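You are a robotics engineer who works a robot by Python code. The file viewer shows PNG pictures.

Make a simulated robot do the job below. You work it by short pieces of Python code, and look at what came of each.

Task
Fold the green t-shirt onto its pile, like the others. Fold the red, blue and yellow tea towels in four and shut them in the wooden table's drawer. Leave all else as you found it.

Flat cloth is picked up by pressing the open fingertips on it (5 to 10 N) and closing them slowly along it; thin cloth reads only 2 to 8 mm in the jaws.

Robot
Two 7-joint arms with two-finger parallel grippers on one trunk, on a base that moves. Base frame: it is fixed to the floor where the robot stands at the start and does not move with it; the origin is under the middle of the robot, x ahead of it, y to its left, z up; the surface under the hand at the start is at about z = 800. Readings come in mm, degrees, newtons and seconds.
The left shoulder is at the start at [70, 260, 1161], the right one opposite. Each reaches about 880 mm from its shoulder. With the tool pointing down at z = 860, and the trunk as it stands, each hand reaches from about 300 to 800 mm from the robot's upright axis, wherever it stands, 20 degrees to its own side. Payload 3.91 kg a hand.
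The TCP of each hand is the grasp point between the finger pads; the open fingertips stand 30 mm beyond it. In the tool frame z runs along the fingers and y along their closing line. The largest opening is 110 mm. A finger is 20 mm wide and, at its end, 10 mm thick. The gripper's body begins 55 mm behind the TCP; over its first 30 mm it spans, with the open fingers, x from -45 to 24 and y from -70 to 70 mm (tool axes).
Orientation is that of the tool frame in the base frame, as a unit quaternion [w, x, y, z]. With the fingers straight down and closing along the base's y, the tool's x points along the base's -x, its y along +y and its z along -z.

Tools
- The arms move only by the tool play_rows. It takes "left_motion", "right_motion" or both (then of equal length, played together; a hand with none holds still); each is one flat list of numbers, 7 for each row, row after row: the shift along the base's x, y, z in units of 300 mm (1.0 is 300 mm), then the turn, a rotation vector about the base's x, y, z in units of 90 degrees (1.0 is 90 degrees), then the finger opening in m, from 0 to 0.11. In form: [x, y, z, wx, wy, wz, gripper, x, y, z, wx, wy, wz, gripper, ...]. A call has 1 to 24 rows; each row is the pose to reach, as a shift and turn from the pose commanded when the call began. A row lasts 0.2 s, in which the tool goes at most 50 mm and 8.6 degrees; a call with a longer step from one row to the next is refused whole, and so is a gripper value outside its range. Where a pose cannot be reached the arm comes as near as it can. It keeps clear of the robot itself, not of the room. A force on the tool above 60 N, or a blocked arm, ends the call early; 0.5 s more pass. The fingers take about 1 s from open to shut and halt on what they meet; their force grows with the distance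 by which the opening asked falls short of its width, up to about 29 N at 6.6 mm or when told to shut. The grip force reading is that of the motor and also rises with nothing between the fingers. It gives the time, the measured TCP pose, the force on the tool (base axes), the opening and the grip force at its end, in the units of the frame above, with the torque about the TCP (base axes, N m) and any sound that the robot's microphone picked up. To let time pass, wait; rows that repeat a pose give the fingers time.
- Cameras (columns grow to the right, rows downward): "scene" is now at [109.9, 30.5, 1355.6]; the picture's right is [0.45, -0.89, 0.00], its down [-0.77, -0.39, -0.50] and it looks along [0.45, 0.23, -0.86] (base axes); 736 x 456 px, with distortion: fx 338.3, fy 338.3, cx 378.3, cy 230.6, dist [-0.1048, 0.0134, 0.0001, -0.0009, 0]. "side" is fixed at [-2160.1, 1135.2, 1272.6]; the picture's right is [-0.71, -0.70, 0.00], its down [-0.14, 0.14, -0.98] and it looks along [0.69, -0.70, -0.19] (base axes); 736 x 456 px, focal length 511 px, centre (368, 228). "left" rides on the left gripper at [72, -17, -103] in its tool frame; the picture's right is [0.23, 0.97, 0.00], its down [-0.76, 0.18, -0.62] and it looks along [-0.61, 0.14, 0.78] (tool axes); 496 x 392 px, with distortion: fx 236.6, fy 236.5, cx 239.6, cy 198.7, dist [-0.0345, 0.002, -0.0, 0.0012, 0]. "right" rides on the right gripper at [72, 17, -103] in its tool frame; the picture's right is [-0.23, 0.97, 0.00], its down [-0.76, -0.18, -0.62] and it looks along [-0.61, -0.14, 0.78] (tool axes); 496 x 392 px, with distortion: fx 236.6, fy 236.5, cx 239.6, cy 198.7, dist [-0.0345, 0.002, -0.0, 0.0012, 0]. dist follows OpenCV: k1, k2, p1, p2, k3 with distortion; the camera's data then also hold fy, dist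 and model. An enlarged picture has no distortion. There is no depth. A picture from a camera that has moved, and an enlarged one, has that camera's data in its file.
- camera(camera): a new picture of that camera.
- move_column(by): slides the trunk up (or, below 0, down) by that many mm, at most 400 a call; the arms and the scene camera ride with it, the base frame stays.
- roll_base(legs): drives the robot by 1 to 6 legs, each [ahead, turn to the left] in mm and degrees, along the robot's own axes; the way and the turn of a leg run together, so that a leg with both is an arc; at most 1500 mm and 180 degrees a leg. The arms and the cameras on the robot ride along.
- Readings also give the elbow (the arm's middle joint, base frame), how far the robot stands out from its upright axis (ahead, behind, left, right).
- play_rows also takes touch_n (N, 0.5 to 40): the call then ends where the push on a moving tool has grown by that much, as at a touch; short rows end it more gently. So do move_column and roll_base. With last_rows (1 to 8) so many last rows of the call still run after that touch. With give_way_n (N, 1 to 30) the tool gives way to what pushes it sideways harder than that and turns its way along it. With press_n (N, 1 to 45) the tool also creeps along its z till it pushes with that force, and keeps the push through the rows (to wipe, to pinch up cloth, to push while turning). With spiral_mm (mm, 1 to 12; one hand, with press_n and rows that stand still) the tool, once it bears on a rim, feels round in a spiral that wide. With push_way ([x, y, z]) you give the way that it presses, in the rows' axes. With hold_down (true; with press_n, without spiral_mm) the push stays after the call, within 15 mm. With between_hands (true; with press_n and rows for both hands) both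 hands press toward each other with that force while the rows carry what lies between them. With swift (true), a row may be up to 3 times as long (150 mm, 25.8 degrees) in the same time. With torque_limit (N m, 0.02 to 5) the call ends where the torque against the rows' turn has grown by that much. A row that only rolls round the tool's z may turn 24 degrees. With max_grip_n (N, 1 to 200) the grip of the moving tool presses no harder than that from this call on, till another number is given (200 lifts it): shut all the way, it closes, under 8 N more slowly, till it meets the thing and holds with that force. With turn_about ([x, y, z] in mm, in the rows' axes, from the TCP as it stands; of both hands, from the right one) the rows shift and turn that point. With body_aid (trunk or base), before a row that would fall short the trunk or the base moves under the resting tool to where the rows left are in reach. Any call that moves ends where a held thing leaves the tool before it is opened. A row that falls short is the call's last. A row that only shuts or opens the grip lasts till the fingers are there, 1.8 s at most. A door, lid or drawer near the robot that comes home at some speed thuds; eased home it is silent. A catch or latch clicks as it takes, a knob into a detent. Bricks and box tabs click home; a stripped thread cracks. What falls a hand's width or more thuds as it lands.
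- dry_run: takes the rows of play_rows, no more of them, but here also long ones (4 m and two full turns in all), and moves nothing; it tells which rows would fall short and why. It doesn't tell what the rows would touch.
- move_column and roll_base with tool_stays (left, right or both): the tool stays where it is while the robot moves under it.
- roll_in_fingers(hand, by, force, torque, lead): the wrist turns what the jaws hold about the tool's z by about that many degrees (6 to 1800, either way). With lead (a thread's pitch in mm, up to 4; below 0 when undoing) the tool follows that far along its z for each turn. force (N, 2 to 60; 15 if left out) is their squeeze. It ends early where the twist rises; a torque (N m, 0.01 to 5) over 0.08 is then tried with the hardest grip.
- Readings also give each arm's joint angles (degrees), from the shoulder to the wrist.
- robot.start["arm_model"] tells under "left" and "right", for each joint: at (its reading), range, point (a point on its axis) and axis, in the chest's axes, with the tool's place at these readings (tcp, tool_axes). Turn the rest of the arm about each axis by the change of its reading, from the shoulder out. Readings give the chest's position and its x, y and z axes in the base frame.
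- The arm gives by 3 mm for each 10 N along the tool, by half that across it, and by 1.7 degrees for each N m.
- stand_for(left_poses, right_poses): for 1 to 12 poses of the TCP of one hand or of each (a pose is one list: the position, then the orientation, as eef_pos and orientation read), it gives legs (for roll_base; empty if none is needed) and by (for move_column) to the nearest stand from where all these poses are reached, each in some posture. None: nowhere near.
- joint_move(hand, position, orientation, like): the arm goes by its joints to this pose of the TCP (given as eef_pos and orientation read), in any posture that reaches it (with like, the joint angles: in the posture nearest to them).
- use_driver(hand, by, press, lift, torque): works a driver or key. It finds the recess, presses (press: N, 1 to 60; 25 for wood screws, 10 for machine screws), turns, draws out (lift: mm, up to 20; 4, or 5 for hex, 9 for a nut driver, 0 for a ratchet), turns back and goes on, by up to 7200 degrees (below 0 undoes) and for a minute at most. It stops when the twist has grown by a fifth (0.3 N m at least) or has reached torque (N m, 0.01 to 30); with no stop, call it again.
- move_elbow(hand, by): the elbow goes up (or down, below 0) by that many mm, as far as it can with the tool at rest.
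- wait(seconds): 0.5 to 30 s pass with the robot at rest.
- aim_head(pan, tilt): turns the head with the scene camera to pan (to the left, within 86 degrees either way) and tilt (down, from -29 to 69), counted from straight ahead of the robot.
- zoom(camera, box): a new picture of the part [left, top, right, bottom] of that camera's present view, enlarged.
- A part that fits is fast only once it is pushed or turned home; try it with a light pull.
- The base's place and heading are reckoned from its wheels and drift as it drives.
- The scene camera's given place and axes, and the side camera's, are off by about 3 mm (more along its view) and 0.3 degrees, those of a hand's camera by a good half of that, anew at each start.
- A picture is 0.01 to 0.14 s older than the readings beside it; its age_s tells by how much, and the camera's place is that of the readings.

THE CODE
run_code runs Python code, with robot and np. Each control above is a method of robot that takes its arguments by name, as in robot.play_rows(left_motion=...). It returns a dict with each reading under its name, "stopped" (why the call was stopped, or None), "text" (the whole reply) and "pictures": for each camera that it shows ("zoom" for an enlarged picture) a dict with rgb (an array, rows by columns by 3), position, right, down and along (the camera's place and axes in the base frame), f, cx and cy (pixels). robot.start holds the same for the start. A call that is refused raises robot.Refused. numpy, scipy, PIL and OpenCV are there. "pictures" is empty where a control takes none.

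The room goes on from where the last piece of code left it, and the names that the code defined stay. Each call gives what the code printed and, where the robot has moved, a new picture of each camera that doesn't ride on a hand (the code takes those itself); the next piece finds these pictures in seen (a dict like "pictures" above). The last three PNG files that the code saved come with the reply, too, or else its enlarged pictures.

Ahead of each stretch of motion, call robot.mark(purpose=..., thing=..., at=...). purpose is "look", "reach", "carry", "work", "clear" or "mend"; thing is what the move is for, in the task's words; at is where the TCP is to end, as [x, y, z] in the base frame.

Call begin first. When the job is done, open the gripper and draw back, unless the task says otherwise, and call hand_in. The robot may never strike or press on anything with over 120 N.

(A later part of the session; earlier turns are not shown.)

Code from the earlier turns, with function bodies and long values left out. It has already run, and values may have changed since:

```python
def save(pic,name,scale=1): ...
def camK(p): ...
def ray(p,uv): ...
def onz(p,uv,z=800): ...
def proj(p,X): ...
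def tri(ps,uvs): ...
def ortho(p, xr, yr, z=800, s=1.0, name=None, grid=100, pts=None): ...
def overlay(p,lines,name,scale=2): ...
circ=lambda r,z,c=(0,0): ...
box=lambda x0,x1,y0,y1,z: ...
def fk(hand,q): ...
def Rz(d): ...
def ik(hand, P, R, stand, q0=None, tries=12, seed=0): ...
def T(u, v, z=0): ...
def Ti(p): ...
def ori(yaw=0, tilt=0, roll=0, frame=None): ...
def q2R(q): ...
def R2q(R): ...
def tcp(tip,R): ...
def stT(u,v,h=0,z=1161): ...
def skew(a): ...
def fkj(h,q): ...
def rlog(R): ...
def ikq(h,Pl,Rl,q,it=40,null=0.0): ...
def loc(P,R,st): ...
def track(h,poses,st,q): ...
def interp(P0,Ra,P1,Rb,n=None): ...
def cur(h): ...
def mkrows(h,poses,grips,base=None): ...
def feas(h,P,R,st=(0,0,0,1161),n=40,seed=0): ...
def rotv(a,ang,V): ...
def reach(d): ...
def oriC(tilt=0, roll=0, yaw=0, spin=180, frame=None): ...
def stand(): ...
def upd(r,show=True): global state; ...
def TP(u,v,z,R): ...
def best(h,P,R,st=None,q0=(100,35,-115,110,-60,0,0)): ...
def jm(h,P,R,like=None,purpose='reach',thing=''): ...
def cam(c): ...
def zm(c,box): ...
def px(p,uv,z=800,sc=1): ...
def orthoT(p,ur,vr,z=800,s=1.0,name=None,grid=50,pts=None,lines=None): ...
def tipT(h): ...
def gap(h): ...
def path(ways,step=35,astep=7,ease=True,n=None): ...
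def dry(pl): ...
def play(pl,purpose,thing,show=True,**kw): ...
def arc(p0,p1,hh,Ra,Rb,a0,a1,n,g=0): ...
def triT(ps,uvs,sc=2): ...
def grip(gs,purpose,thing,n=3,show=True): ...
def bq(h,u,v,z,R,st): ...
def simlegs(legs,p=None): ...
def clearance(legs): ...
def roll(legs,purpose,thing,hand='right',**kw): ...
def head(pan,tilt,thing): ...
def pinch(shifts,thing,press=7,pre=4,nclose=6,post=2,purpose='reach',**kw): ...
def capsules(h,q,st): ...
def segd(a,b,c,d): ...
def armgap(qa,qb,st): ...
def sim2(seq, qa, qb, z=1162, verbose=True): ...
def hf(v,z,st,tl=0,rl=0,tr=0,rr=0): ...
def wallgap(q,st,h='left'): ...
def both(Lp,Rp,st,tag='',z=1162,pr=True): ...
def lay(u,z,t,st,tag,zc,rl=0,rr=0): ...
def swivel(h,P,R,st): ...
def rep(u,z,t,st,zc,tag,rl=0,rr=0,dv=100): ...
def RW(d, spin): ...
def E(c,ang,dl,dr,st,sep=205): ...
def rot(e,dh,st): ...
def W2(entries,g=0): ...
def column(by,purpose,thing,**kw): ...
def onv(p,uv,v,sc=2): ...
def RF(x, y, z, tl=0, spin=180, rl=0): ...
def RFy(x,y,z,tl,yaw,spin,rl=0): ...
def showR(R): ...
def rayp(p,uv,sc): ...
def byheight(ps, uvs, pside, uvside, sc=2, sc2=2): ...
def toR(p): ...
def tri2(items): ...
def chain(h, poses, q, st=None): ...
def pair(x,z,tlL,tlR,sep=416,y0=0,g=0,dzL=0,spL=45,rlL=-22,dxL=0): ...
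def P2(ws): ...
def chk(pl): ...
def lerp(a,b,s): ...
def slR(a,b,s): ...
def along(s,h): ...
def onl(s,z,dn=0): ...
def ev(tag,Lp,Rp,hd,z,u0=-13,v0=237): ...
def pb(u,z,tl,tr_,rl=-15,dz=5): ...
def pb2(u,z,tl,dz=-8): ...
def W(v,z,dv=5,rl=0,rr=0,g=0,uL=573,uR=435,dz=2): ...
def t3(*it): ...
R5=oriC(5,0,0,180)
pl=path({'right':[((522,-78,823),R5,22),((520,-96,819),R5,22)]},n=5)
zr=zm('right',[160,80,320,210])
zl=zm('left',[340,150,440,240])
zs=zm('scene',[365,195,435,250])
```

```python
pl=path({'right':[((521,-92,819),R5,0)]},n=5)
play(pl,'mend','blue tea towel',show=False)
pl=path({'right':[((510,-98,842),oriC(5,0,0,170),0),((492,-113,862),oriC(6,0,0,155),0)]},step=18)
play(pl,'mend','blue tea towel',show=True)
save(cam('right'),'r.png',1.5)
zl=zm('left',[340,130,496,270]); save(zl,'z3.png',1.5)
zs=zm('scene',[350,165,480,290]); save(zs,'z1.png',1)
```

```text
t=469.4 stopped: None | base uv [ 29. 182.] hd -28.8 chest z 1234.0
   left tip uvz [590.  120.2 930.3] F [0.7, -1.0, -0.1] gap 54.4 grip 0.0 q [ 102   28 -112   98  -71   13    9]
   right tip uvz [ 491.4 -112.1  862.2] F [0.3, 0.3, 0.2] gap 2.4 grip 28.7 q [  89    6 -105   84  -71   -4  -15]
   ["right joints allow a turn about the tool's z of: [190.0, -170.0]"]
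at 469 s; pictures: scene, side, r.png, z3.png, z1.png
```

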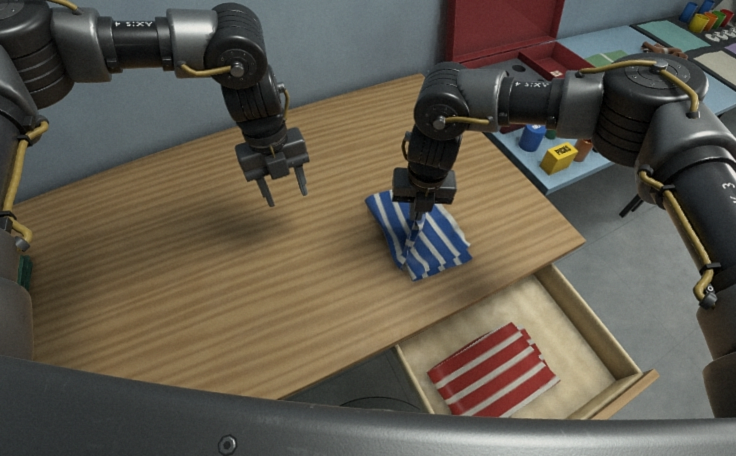

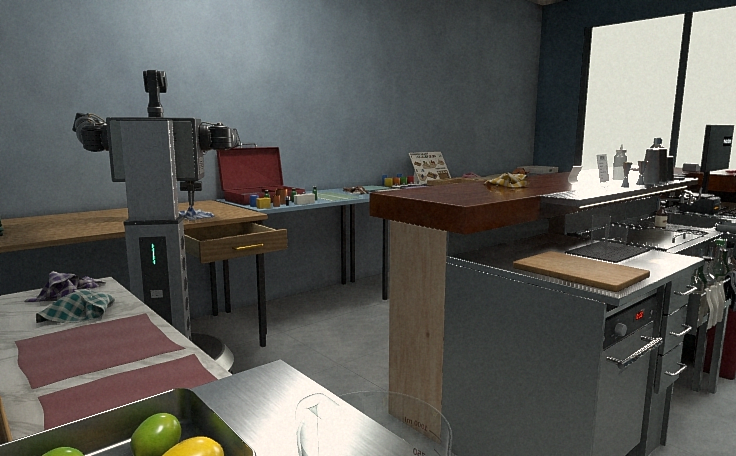

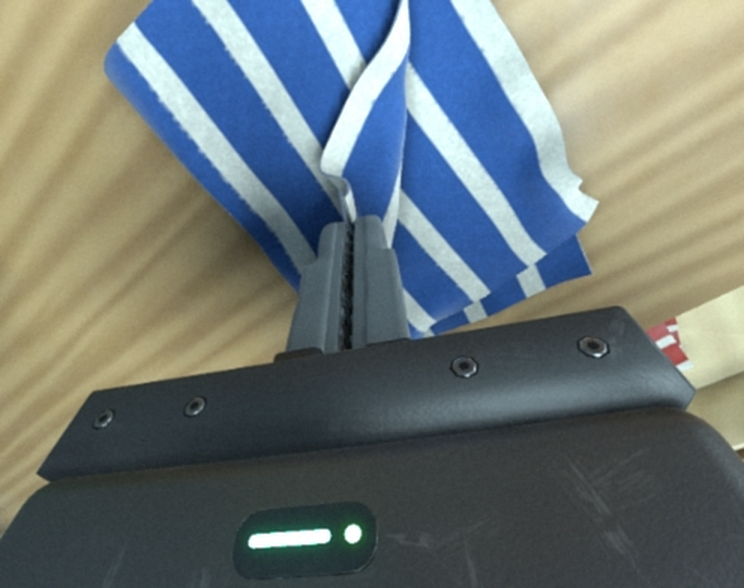

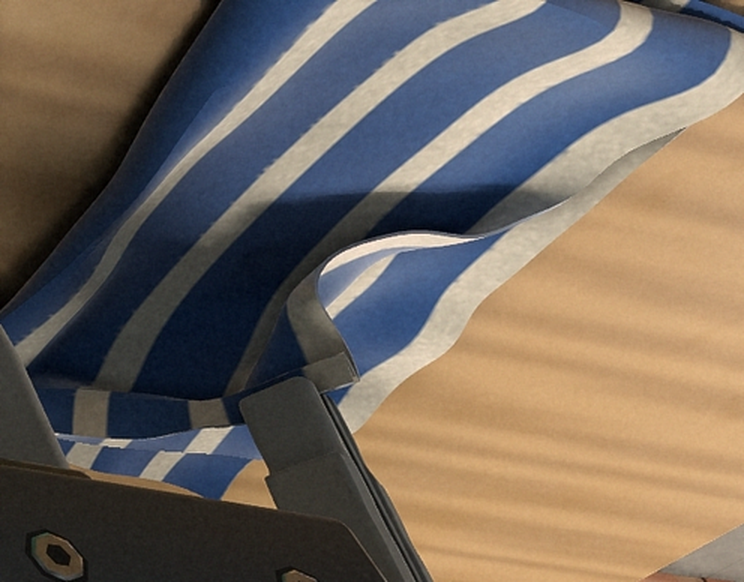

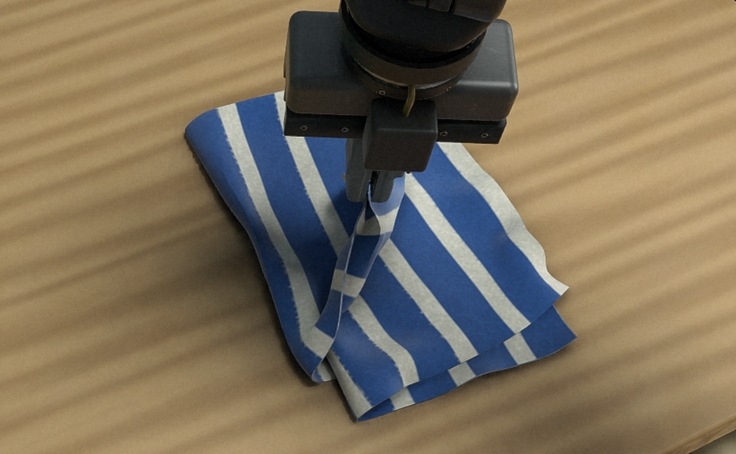

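```python
pl=path({'right':[((466,-145,864),oriC(6,0,0,132),0),((441,-173,843),oriC(6,0,0,112),0),((428,-186,821),oriC(5,0,0,100),0)]},step=18)
if chk(pl):
    play(pl,'mend','blue tea towel',show=True)
    save(cam('right'),'r.png',1.5)
    zl=zm('left',[340,130,496,270]); save(zl,'z3.png',1.5)
    zs=zm('scene',[350,165,480,290]); save(zs,'z1.png',1)
```

```text
dry(10 rows): every row is in reach
t=471.9 stopped: None | base uv [ 29. 182.] hd -28.8 chest z 1233.6
   left tip uvz [589.9 120.2 930.4] F [0.0, -1.0, 0.0] gap 54.4 grip 0.1 q [ 102   28 -112   98  -71   13    9]
   right tip uvz [ 428.6 -186.2  820.8] F [0.4, 0.6, 0.6] gap 2.4 grip 29.2 q [  83   20 -104   93  -71  -11   34]
   ["right joints allow a turn about the tool's z of: [140.0, -220.0]"]
at 472 s; pictures: scene, side, r.png, z3.png, z1.png
```

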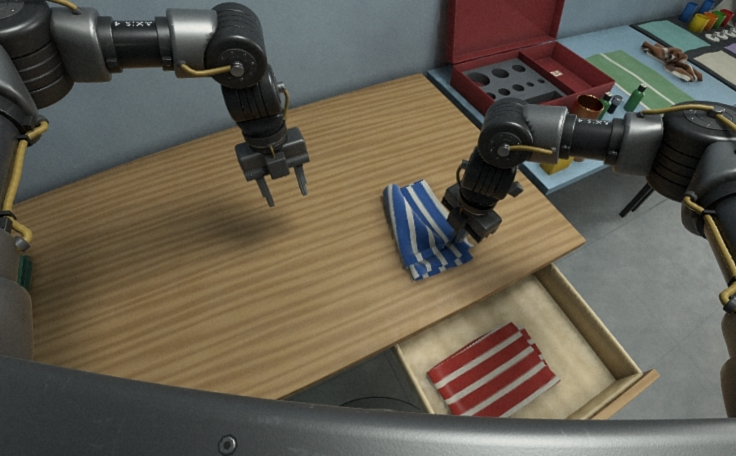

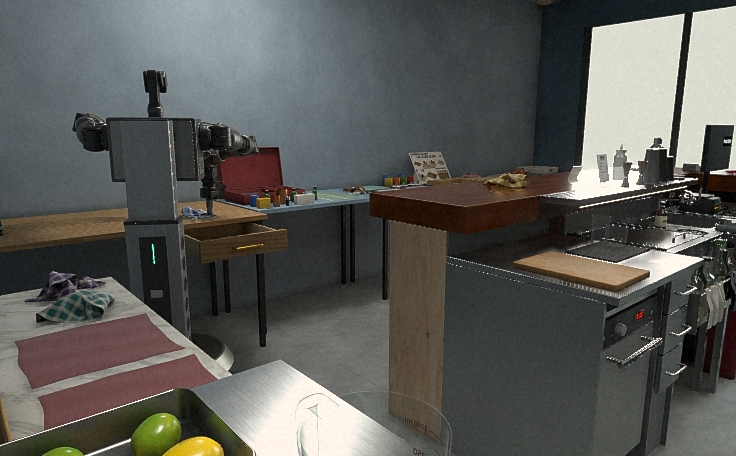

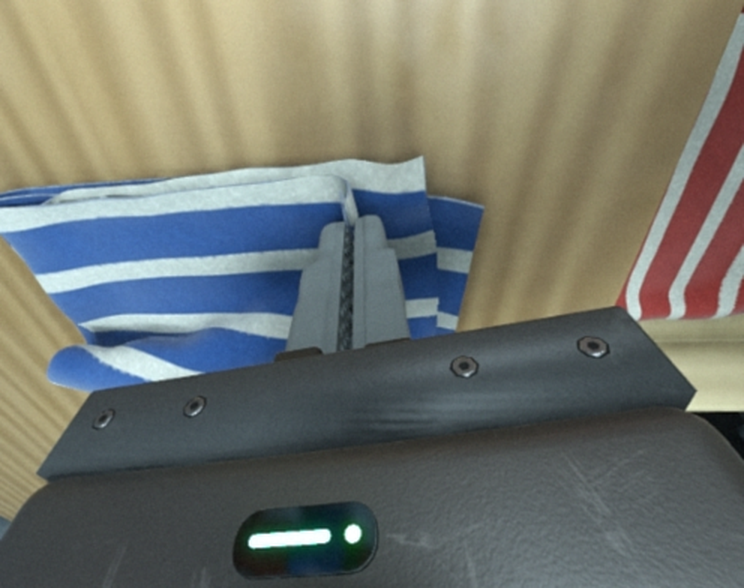

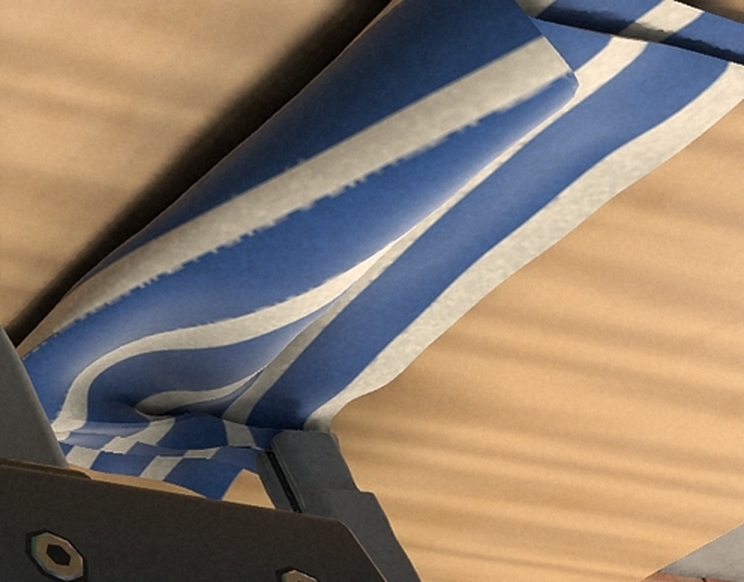

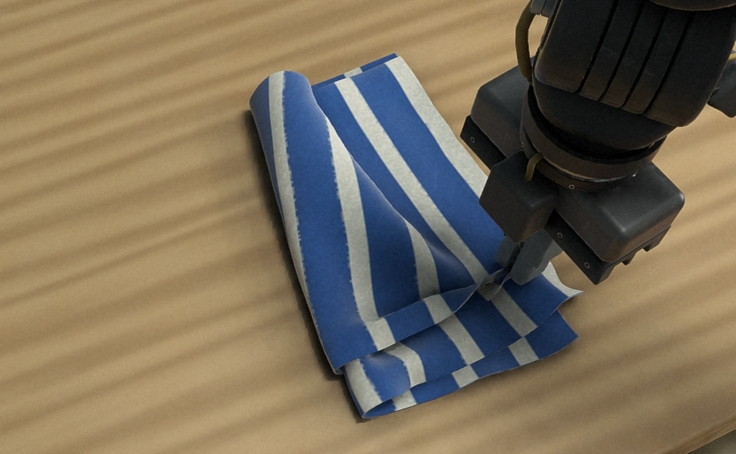

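```python
print(tipT('left'),tipT('right'))
p=cam('scene')
orthoT(p,(350,680),(-260,0),z=812,s=3,name='o.png',grid=20)
zs=zm('scene',[350,165,480,290]); save(zs,'z1.png',1.5)
zl=zm('left',[340,80,496,250]); save(zl,'z3.png',2)
```

```text
[589.87666652 120.18416835 930.41095354] [ 428.57407915 -186.17491639  820.80989011]
at 472 s; pictures: o.png, z1.png, z3.png
```

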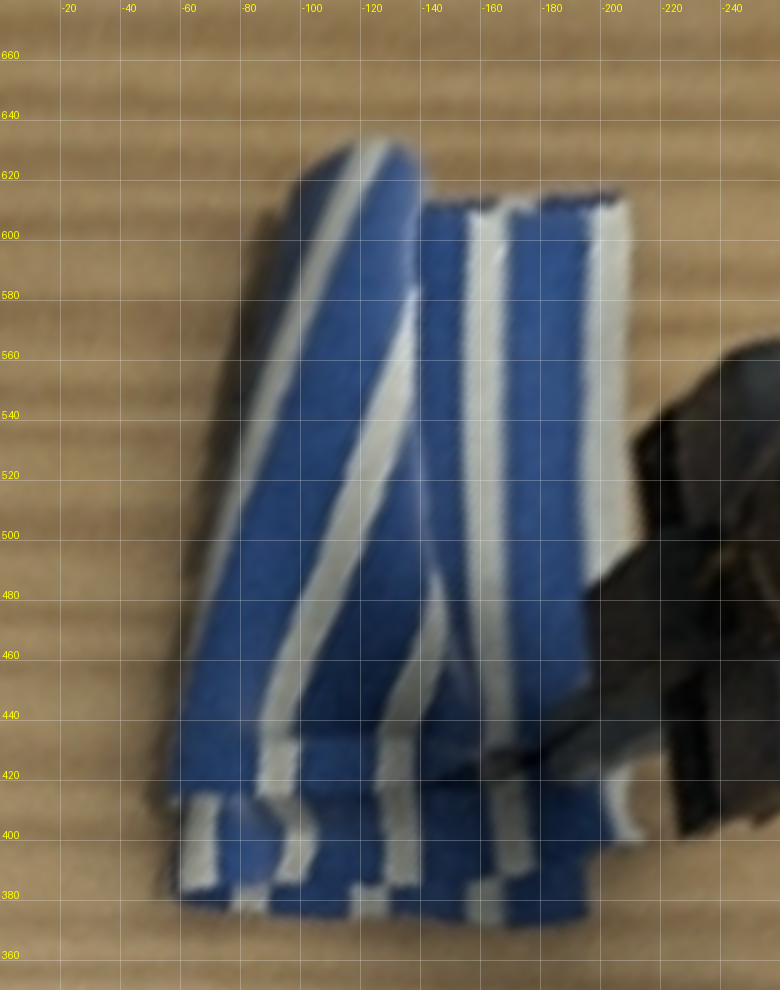

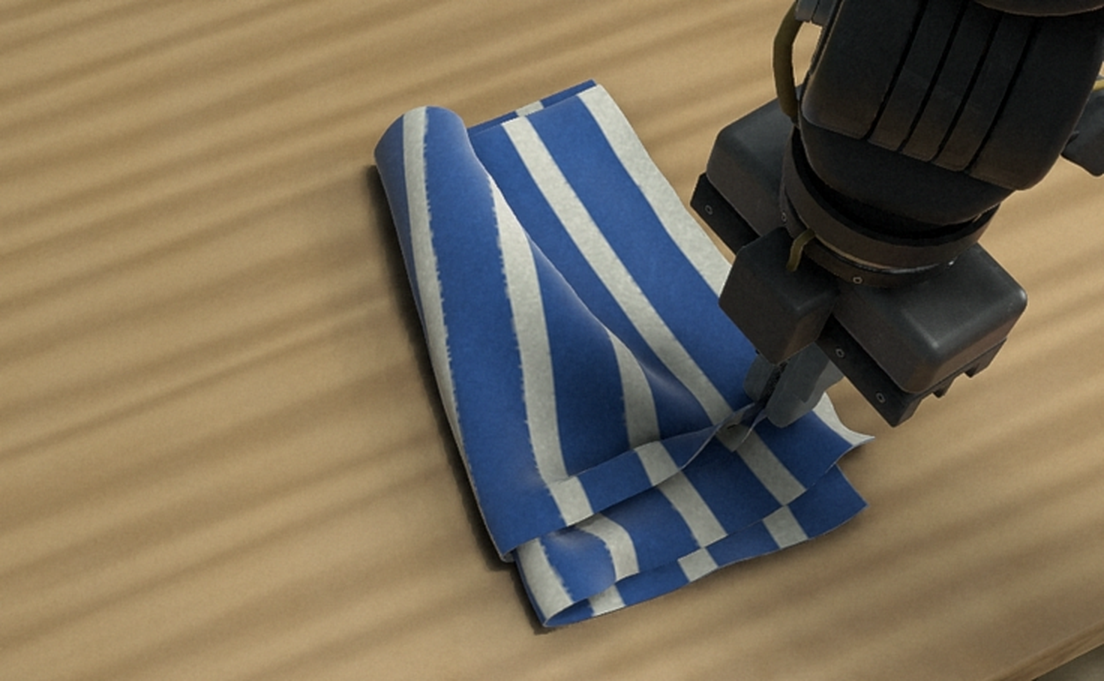

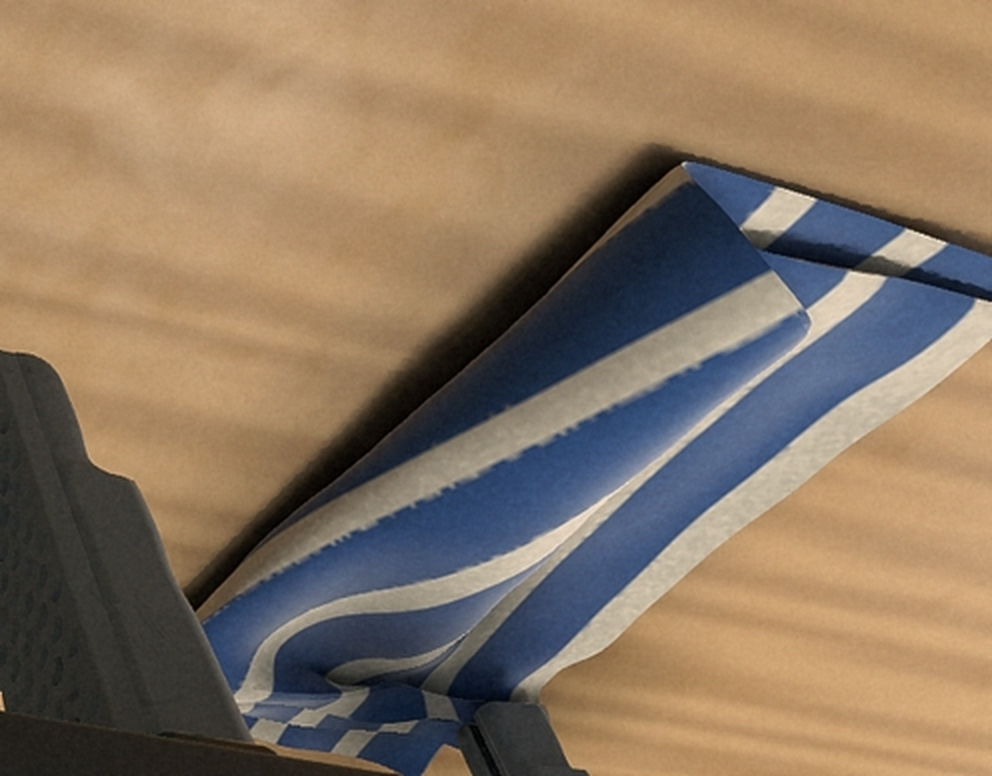

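```python
R100=oriC(5,0,0,100)
pl=path({'right':[((432,-184,819),R100,20),((424,-185,817),R100,20),((398,-187,816),R100,20),((392,-180,845),oriC(8,0,0,110),24),((410,-150,900),oriC(12,0,0,145),40)]},step=14,astep=7)
if chk(pl):
    play(pl,'mend','blue tea towel',show=True)
    p=cam('scene')
    orthoT(p,(350,680),(-260,0),z=812,s=3,name='o.png',grid=20)
    zs=zm('scene',[350,165,480,290]); save(zs,'z1.png',1.5)
    zl=zm('left',[340,80,496,250]); save(zl,'z3.png',2)
```

```text
dry(13 rows): every row is in reach
t=475.0 stopped: None | base uv [ 29. 182.] hd -28.8 chest z 1234.1
   left tip uvz [589.9 120.3 930.4] F [0.2, -1.2, -0.2] gap 54.4 grip 0.0 q [ 102   28 -112   98  -71   13    9]
   right tip uvz [ 409.7 -149.2  899.8] F [0.2, 0.3, 0.5] gap 40.0 grip 0.1 q [  95   21 -107  113  -68  -12    7]
   ["right joints allow a turn about the tool's z of: [160.0, -180.0]"]
at 475 s; pictures: scene, side, o.png, z1.png, z3.png
```

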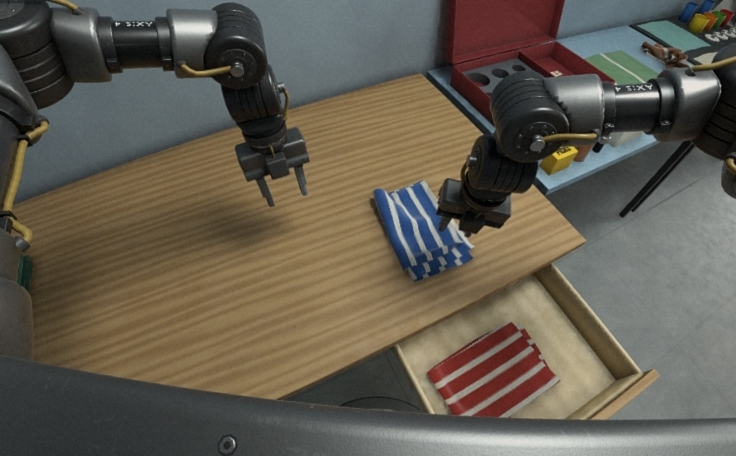

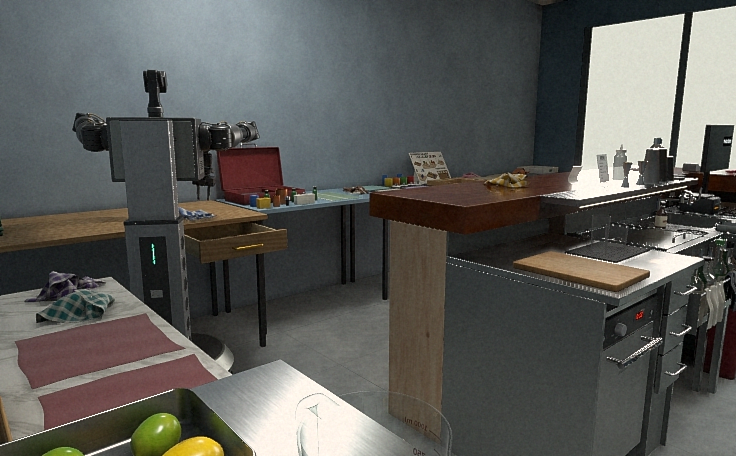

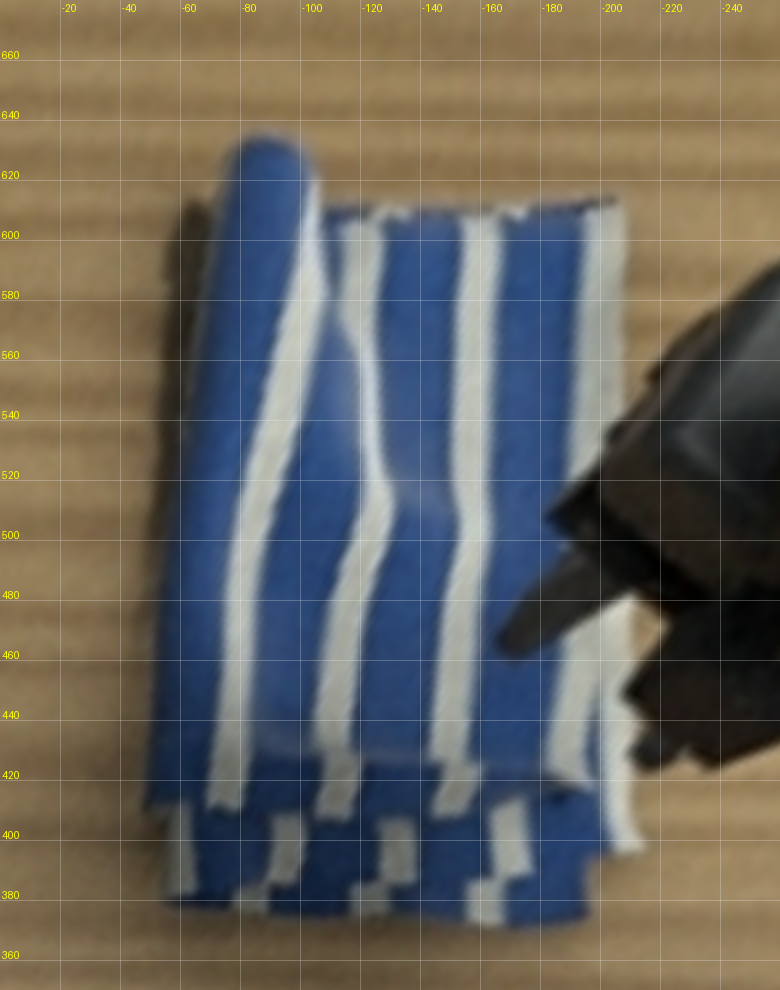

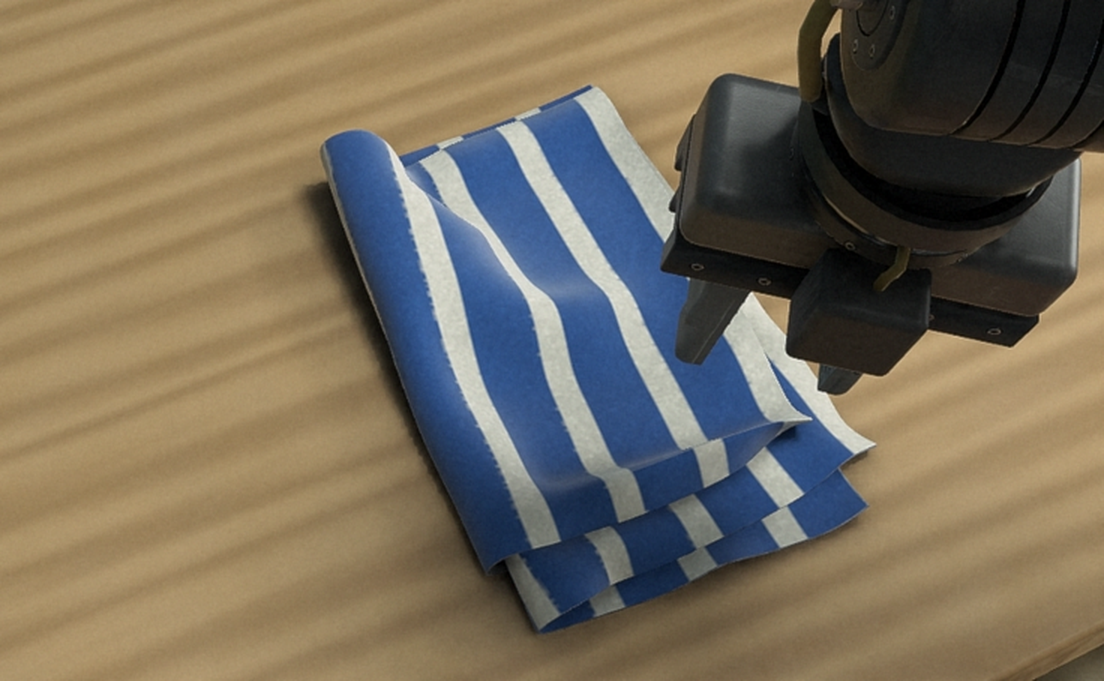

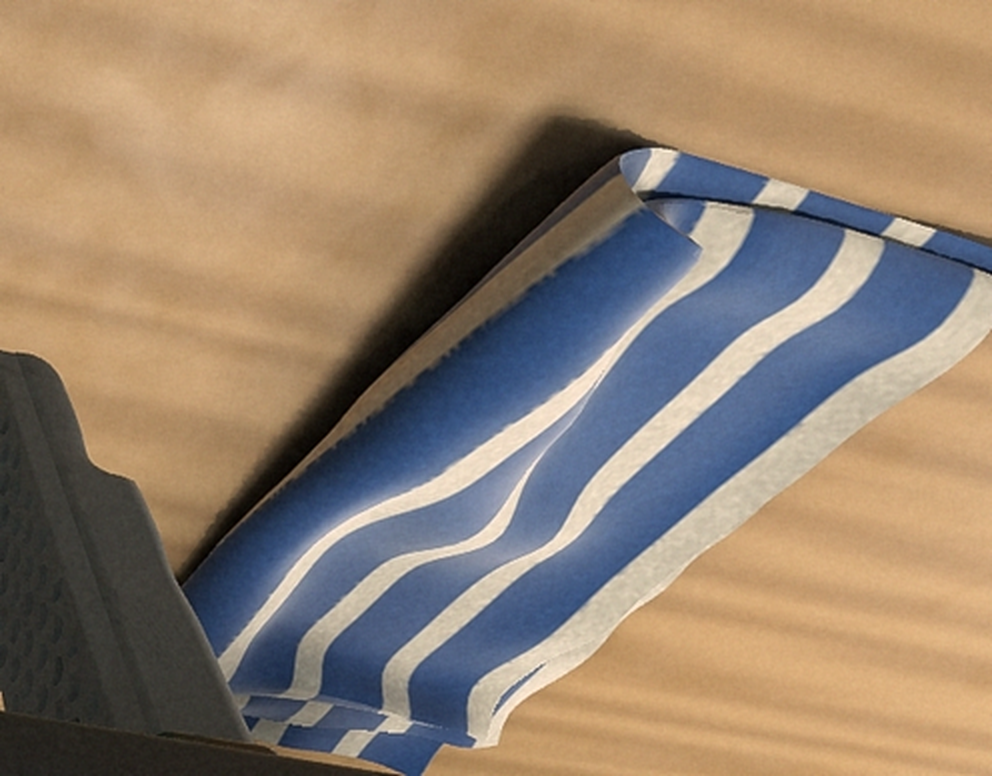

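```python
p=cam('scene')
orthoT(p,(-30,330),(-430,30),z=682,s=2,name='o.png',grid=50)
try:
    for hd in (-65,-72,-80):
        for z in (1234,1130):
            st=stT(29,182,hd,z)
            out=[]
            for (v,zz) in ((-372,900),(-372,830),(-290,760),(-235,708)):
                a=bq('left',228,v,zz,oriC(0,-7,0,180),st); b=bq('right',105,v,zz,oriC(20,-7,0,180),st)
                out.append((a,b))
            print(hd,z,out[1],out[3])
except Exception as e:
    import traceback; traceback.print_exc()
```

```text
-65 1234 ((np.float64(0.1), [84, -12, -108, 53, -68, 1, 42]), (np.float64(0.0), [81, 36, -104, 106, -53, -19, -92])) ((np.float64(0.0), [68, 1, -106, 81, -65, -25, 53]), (np.float64(0.0), [59, 30, -104, 110, -45, -44, -95]))
-65 1130 ((np.float64(0.1), [99, -11, -111, 64, -69, 12, 52]), (np.float64(0.0), [96, 36, -105, 114, -59, -10, -81])) ((np.float64(0.0), [85, 1, -111, 96, -67, -13, 70]), (np.float64(0.0), [77, 27, -108, 126, -60, -39, -68]))
-72 1234 ((np.float64(0.0), [86, -1, -108, 67, -67, -2, 51]), (np.float64(0.0), [82, 26, -105, 98, -52, -15, -96])) ((np.float64(0.0), [69, 9, -107, 89, -65, -27, 60]), (np.float64(0.0), [61, 22, -105, 105, -46, -39, -97]))
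-72 1130 ((np.float64(0.0), [100, 0, -111, 76, -68, 9, 60]), (np.float64(0.0), [96, 27, -105, 106, -58, -7, -85])) ((np.float64(0.0), [86, 8, -113, 104, -67, -16, 76]), (np.float64(0.0), [78, 21, -107, 119, -58, -34, -73]))
-80 1234 ((np.float64(0.0), [87, 11, -109, 80, -67, -6, 59]), (np.float64(0.0), [83, 15, -106, 89, -51, -11, -100])) ((np.float64(0.0), [69, 18, -108, 98, -65, -30, 67]), (np.float64(0.0), [63, 14, -106, 98, -47, -35, -101]))
-80 1130 ((np.float64(0.0), [102, 11, -112, 88, -68, 6, 67]), (np.float64(0.0), [96, 16, -105, 97, -56, -3, -90])) ((np.float64(0.0), [86, 17, -114, 112, -67, -20, 83]), (np.float64(0.0), [78, 13, -107, 112, -57, -30, -80]))
at 475 s; pictures: o.png
```

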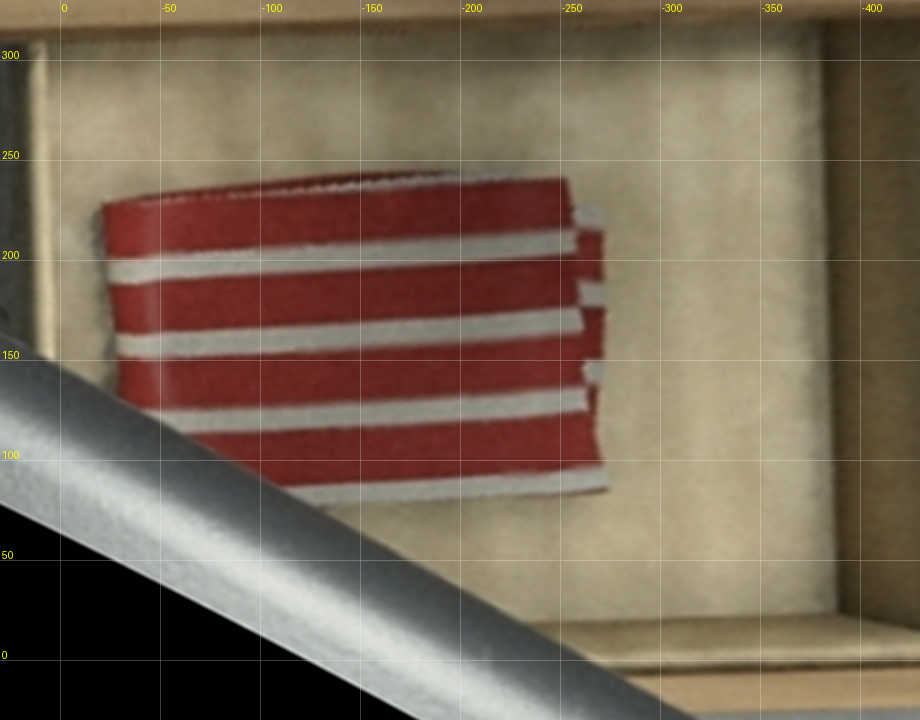

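```python
RL=oriC(-2,-7,0,180); RR=oriC(20,-7,0,180)
pl=path(P2([
 (((578,0,910),oriC(-3,-4,0,180),56),((422,-100,885),oriC(17,-4,0,168),56)),
 (((565,-76,862),RL,56),((430,-66,850),RR,56)),
]),step=32,astep=7)
if chk(pl):
    play(pl,'reach','blue tea towel')
    l=cam('left'); r=cam('right')
    save(l,'l.png',1.5); save(r,'r.png',1.5)
    orthoT(r,(360,540),(-140,-20),z=806,s=3,name='o.png',grid=20)
```

```text
dry(9 rows): every row is in reach
t=477.2 stopped: None | base uv [ 29. 182.] hd -28.8 chest z 1233.4
   left tip uvz [564.9 -76.6 861.6] F [0.2, -0.7, 0.1] gap 54.4 grip 0.0 q [  91    1 -112   67  -64   11    6]
   right tip uvz [429.9 -66.4 850.1] F [0.1, 0.4, 0.4] gap 56.0 grip 0.1 q [  91    2 -115  112  -70  -29  -11]
   ["left joints allow a turn about the tool's z of: [200.0, -180.0]", "right joints allow a turn about the tool's z of: [180.0, -170.0]"]
at 477 s; pictures: scene, side, l.png, r.png, o.png
```

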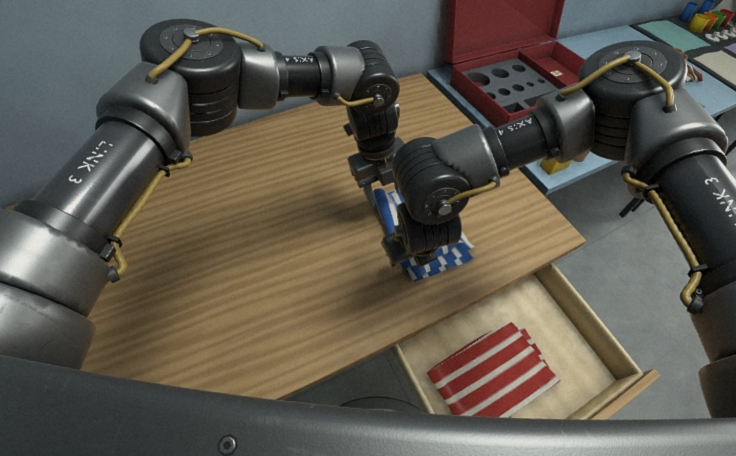

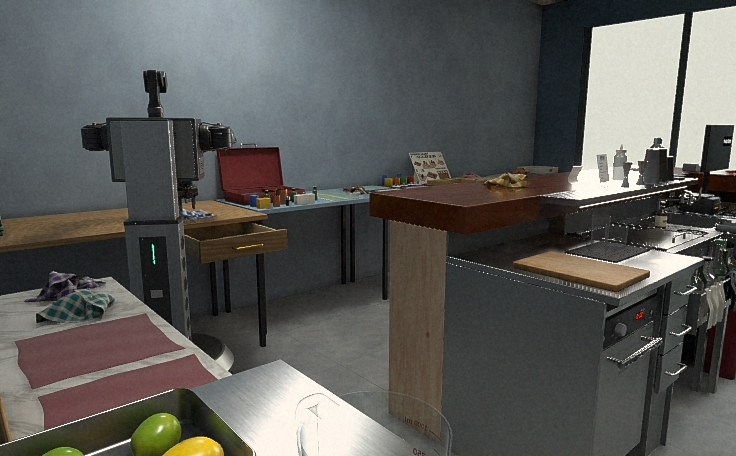

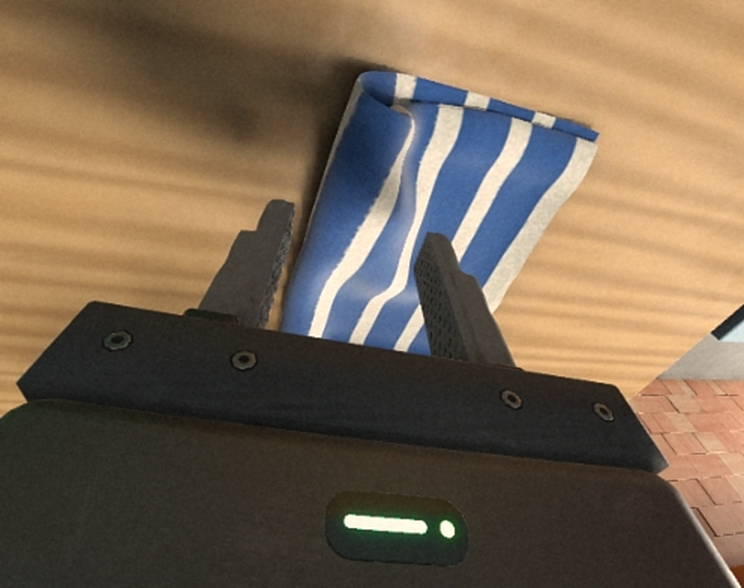

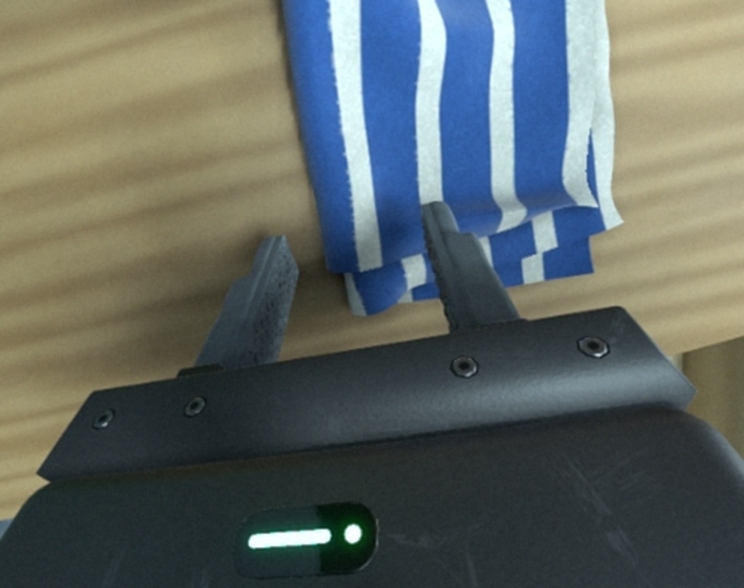

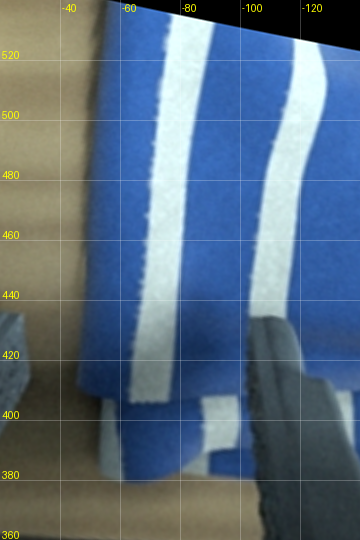

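```python
pl=path(P2([(((565,-79,814),RL,56),((440,-69,816),RR,56))]),step=14,astep=7)
play(pl,'reach','blue tea towel',show=False)
pinch({'left':(0,-22),'right':(0,-22)},'blue tea towel',press=8,nclose=8)
l=cam('left'); r=cam('right')
save(l,'l.png',1.5); save(r,'r.png',1.5)
```

```text
t=482.1 stopped: None | base uv [ 29. 182.] hd -28.8 chest z 1234.3
   left tip uvz [ 563.7 -100.1  803.2] F [-2.5, 1.5, 6.5] gap 12.8 grip 26.0 q [  85   -5 -117   54  -58   13    2]
   right tip uvz [440.9 -90.4 807.5] F [2.5, 1.9, 8.3] gap 10.8 grip 28.7 q [  86    5 -117  105  -63  -32  -22]
   ["left joints allow a turn about the tool's z of: [200.0, -250.0]", "right joints allow a turn about the tool's z of: [200.0, -160.0]"]
at 482 s; pictures: scene, side, l.png, r.png
```

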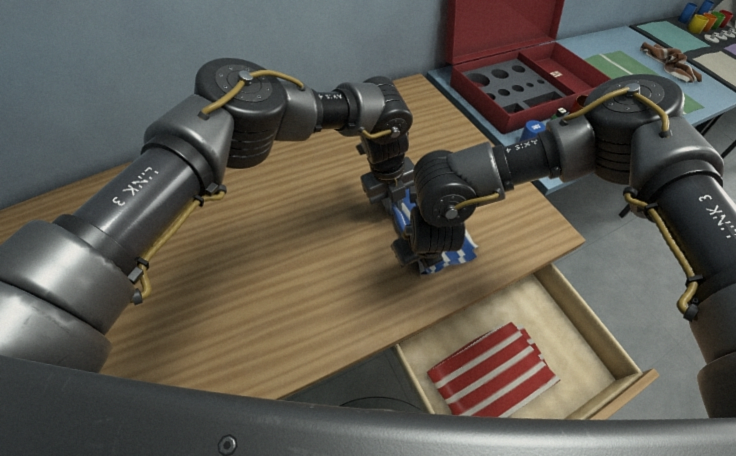

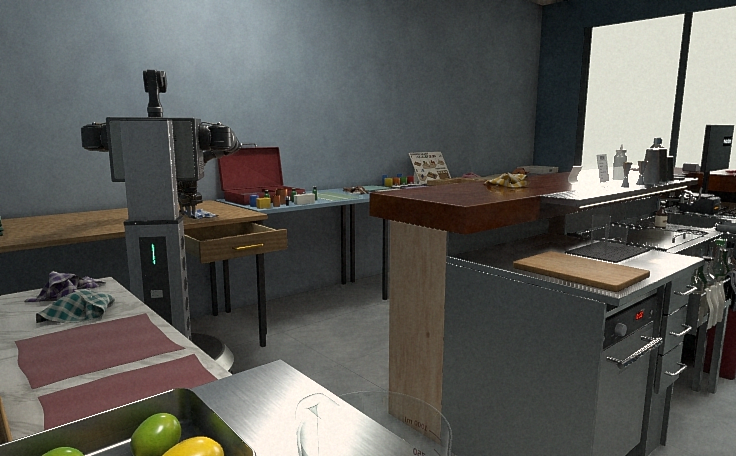

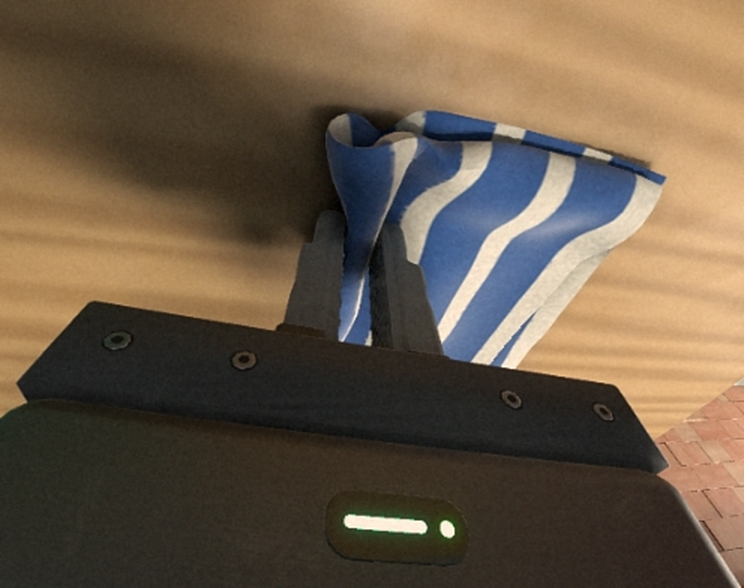

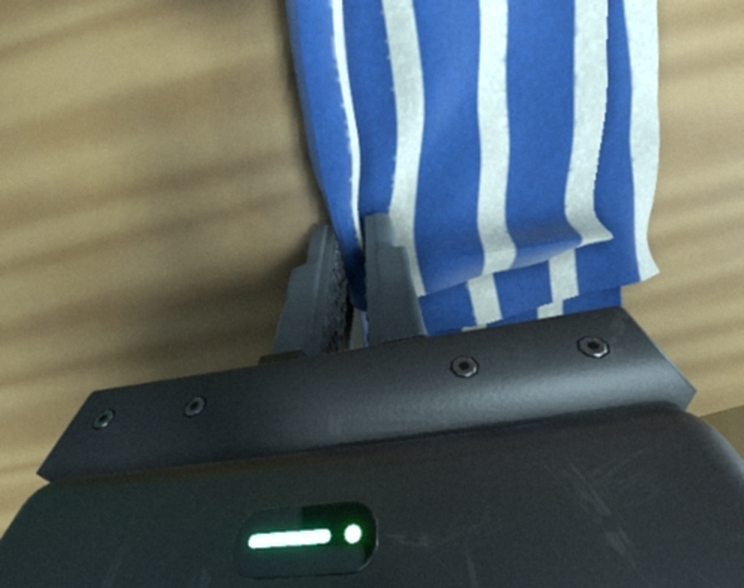

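```python
def pairW(c,ang,z,rl=-7,g=0,sep=123.5,tl=-2,tr=20,dz=4):
    a=np.radians(ang); d=np.array([np.cos(a),np.sin(a)]); c=np.array(c,float)
    L=c+d*sep/2; Rr=c-d*sep/2
    return (((L[0],L[1],z),oriC(tl,rl,ang,180),g),((Rr[0],Rr[1],z+dz),oriC(tr,rl,ang,180),g))
pl=path(P2([pairW((502,-103),-4,842),pairW((502,-135),-2,895,-6),pairW((501,-158),2,945,-5),pairW((499,-140),20,968,-3),pairW((495,-107),43.2,970,0)]),step=24,astep=6)
print(len(pl['left'][0]))
if chk(pl):
    play(pl,'carry','blue tea towel')
    l=cam('left'); r=cam('right')
    save(l,'l.png',1.5); save(r,'r.png',1.5)
    save(zm('scene',[300,130,500,300]),'z1.png',1.3)
```

```text
16
dry(16 rows): every row is in reach
t=486.0 stopped: None | base uv [ 29. 182.] hd -28.8 chest z 1233.6
   left tip uvz [541.3 -65.5 966.8] F [-0.1, -1.3, -0.1] gap 4.0 grip 9.7 q [ 105    0 -114   76  -68   22   59]
   right tip uvz [ 449.8 -150.1  970.2] F [0.2, 0.5, 0.3] gap 10.8 grip 28.7 q [ 103   26 -107  107  -56    4  -80]
   ["left joints allow a turn about the tool's z of: [250.0, -120.0]", "right joints allow a turn about the tool's z of: [250.0, -100.0]"]
at 486 s; pictures: scene, side, l.png, r.png, z1.png
```

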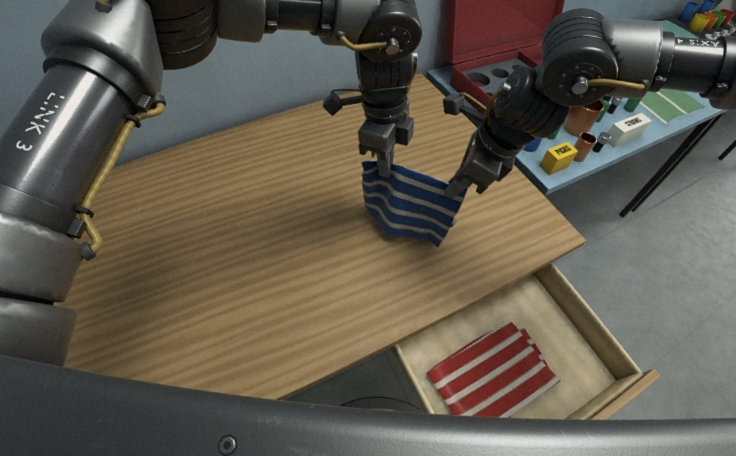

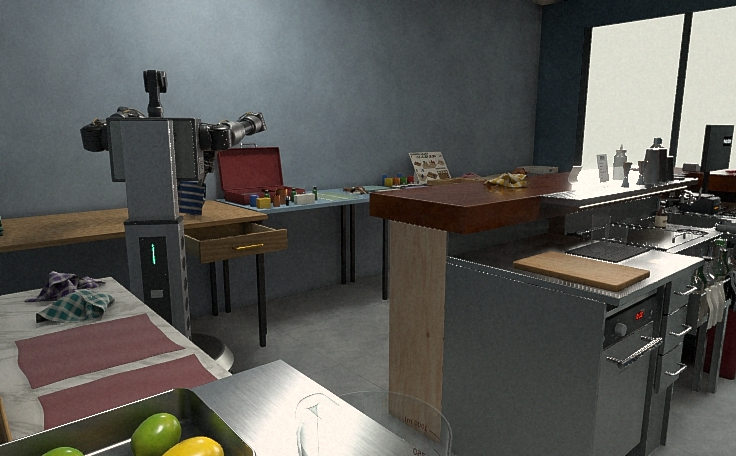

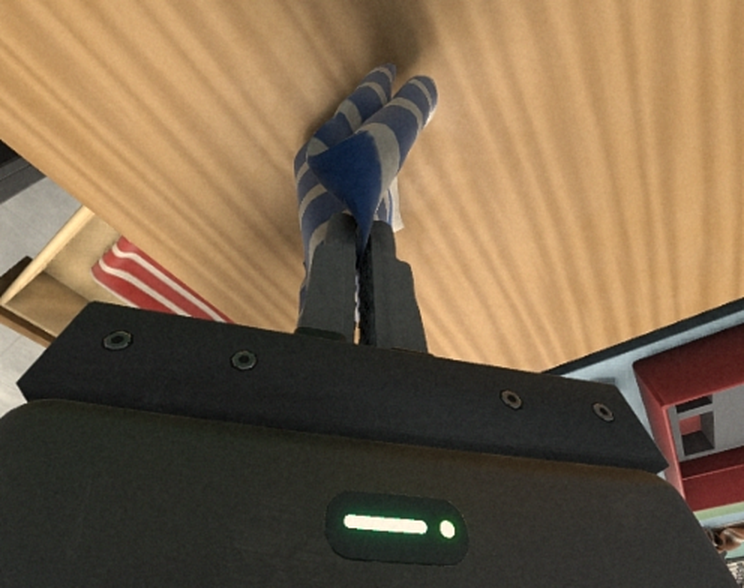

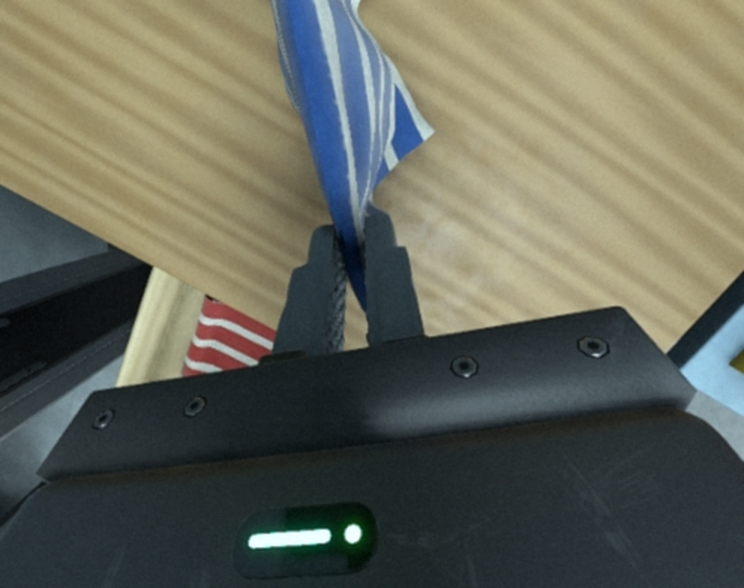

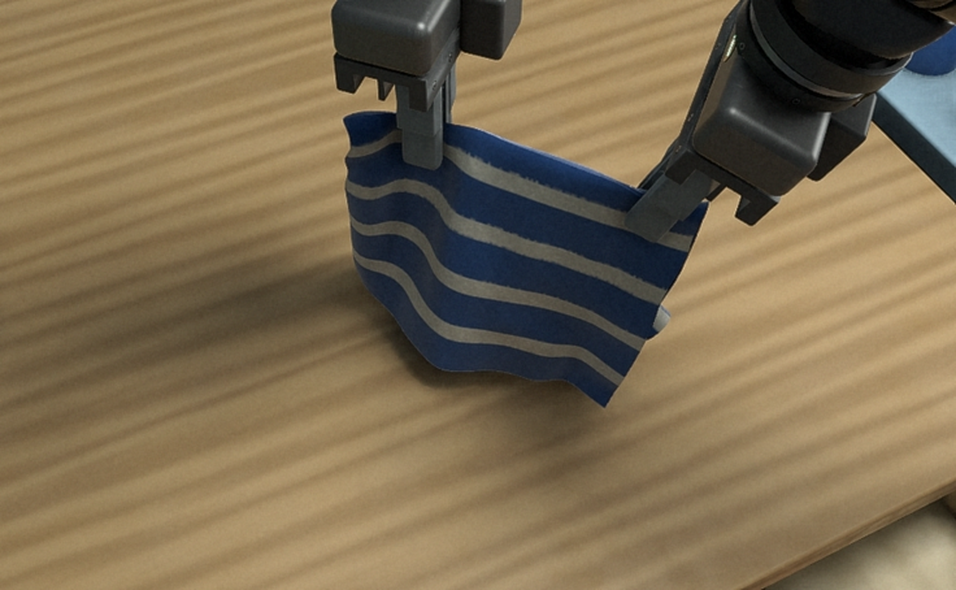

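```python
print(clearance([[0,-43.2]]))
roll([[0,-43.2]],'carry','blue tea towel')
l=cam('left'); r=cam('right')
save(l,'l.png',1.5); save(r,'r.png',1.5)
save(zm('scene',[300,130,500,330]),'z1.png',1.3)
```

```text
end [ 29.  182.4 -72. ] column (array([-172.,  112.]), array([116., 384.])) arms (array([-222., -393.]), array([542., 177.]))
None
t=489.1 stopped: None | base uv [ 33. 185.] hd -71.8 chest z 1233.7
   left tip uvz [ 230.4 -348.1  966.6] F [-1.2, -0.4, -0.3] gap 4.0 grip 9.9 q [ 105    0 -114   76  -68   22   59]
   right tip uvz [ 105.  -346.8  970.6] F [0.8, 0.3, 0.1] gap 10.0 grip 28.9 q [ 103   27 -107  107  -56    4  -80]
at 490 s; pictures: scene, side, l.png, r.png, z1.png
```

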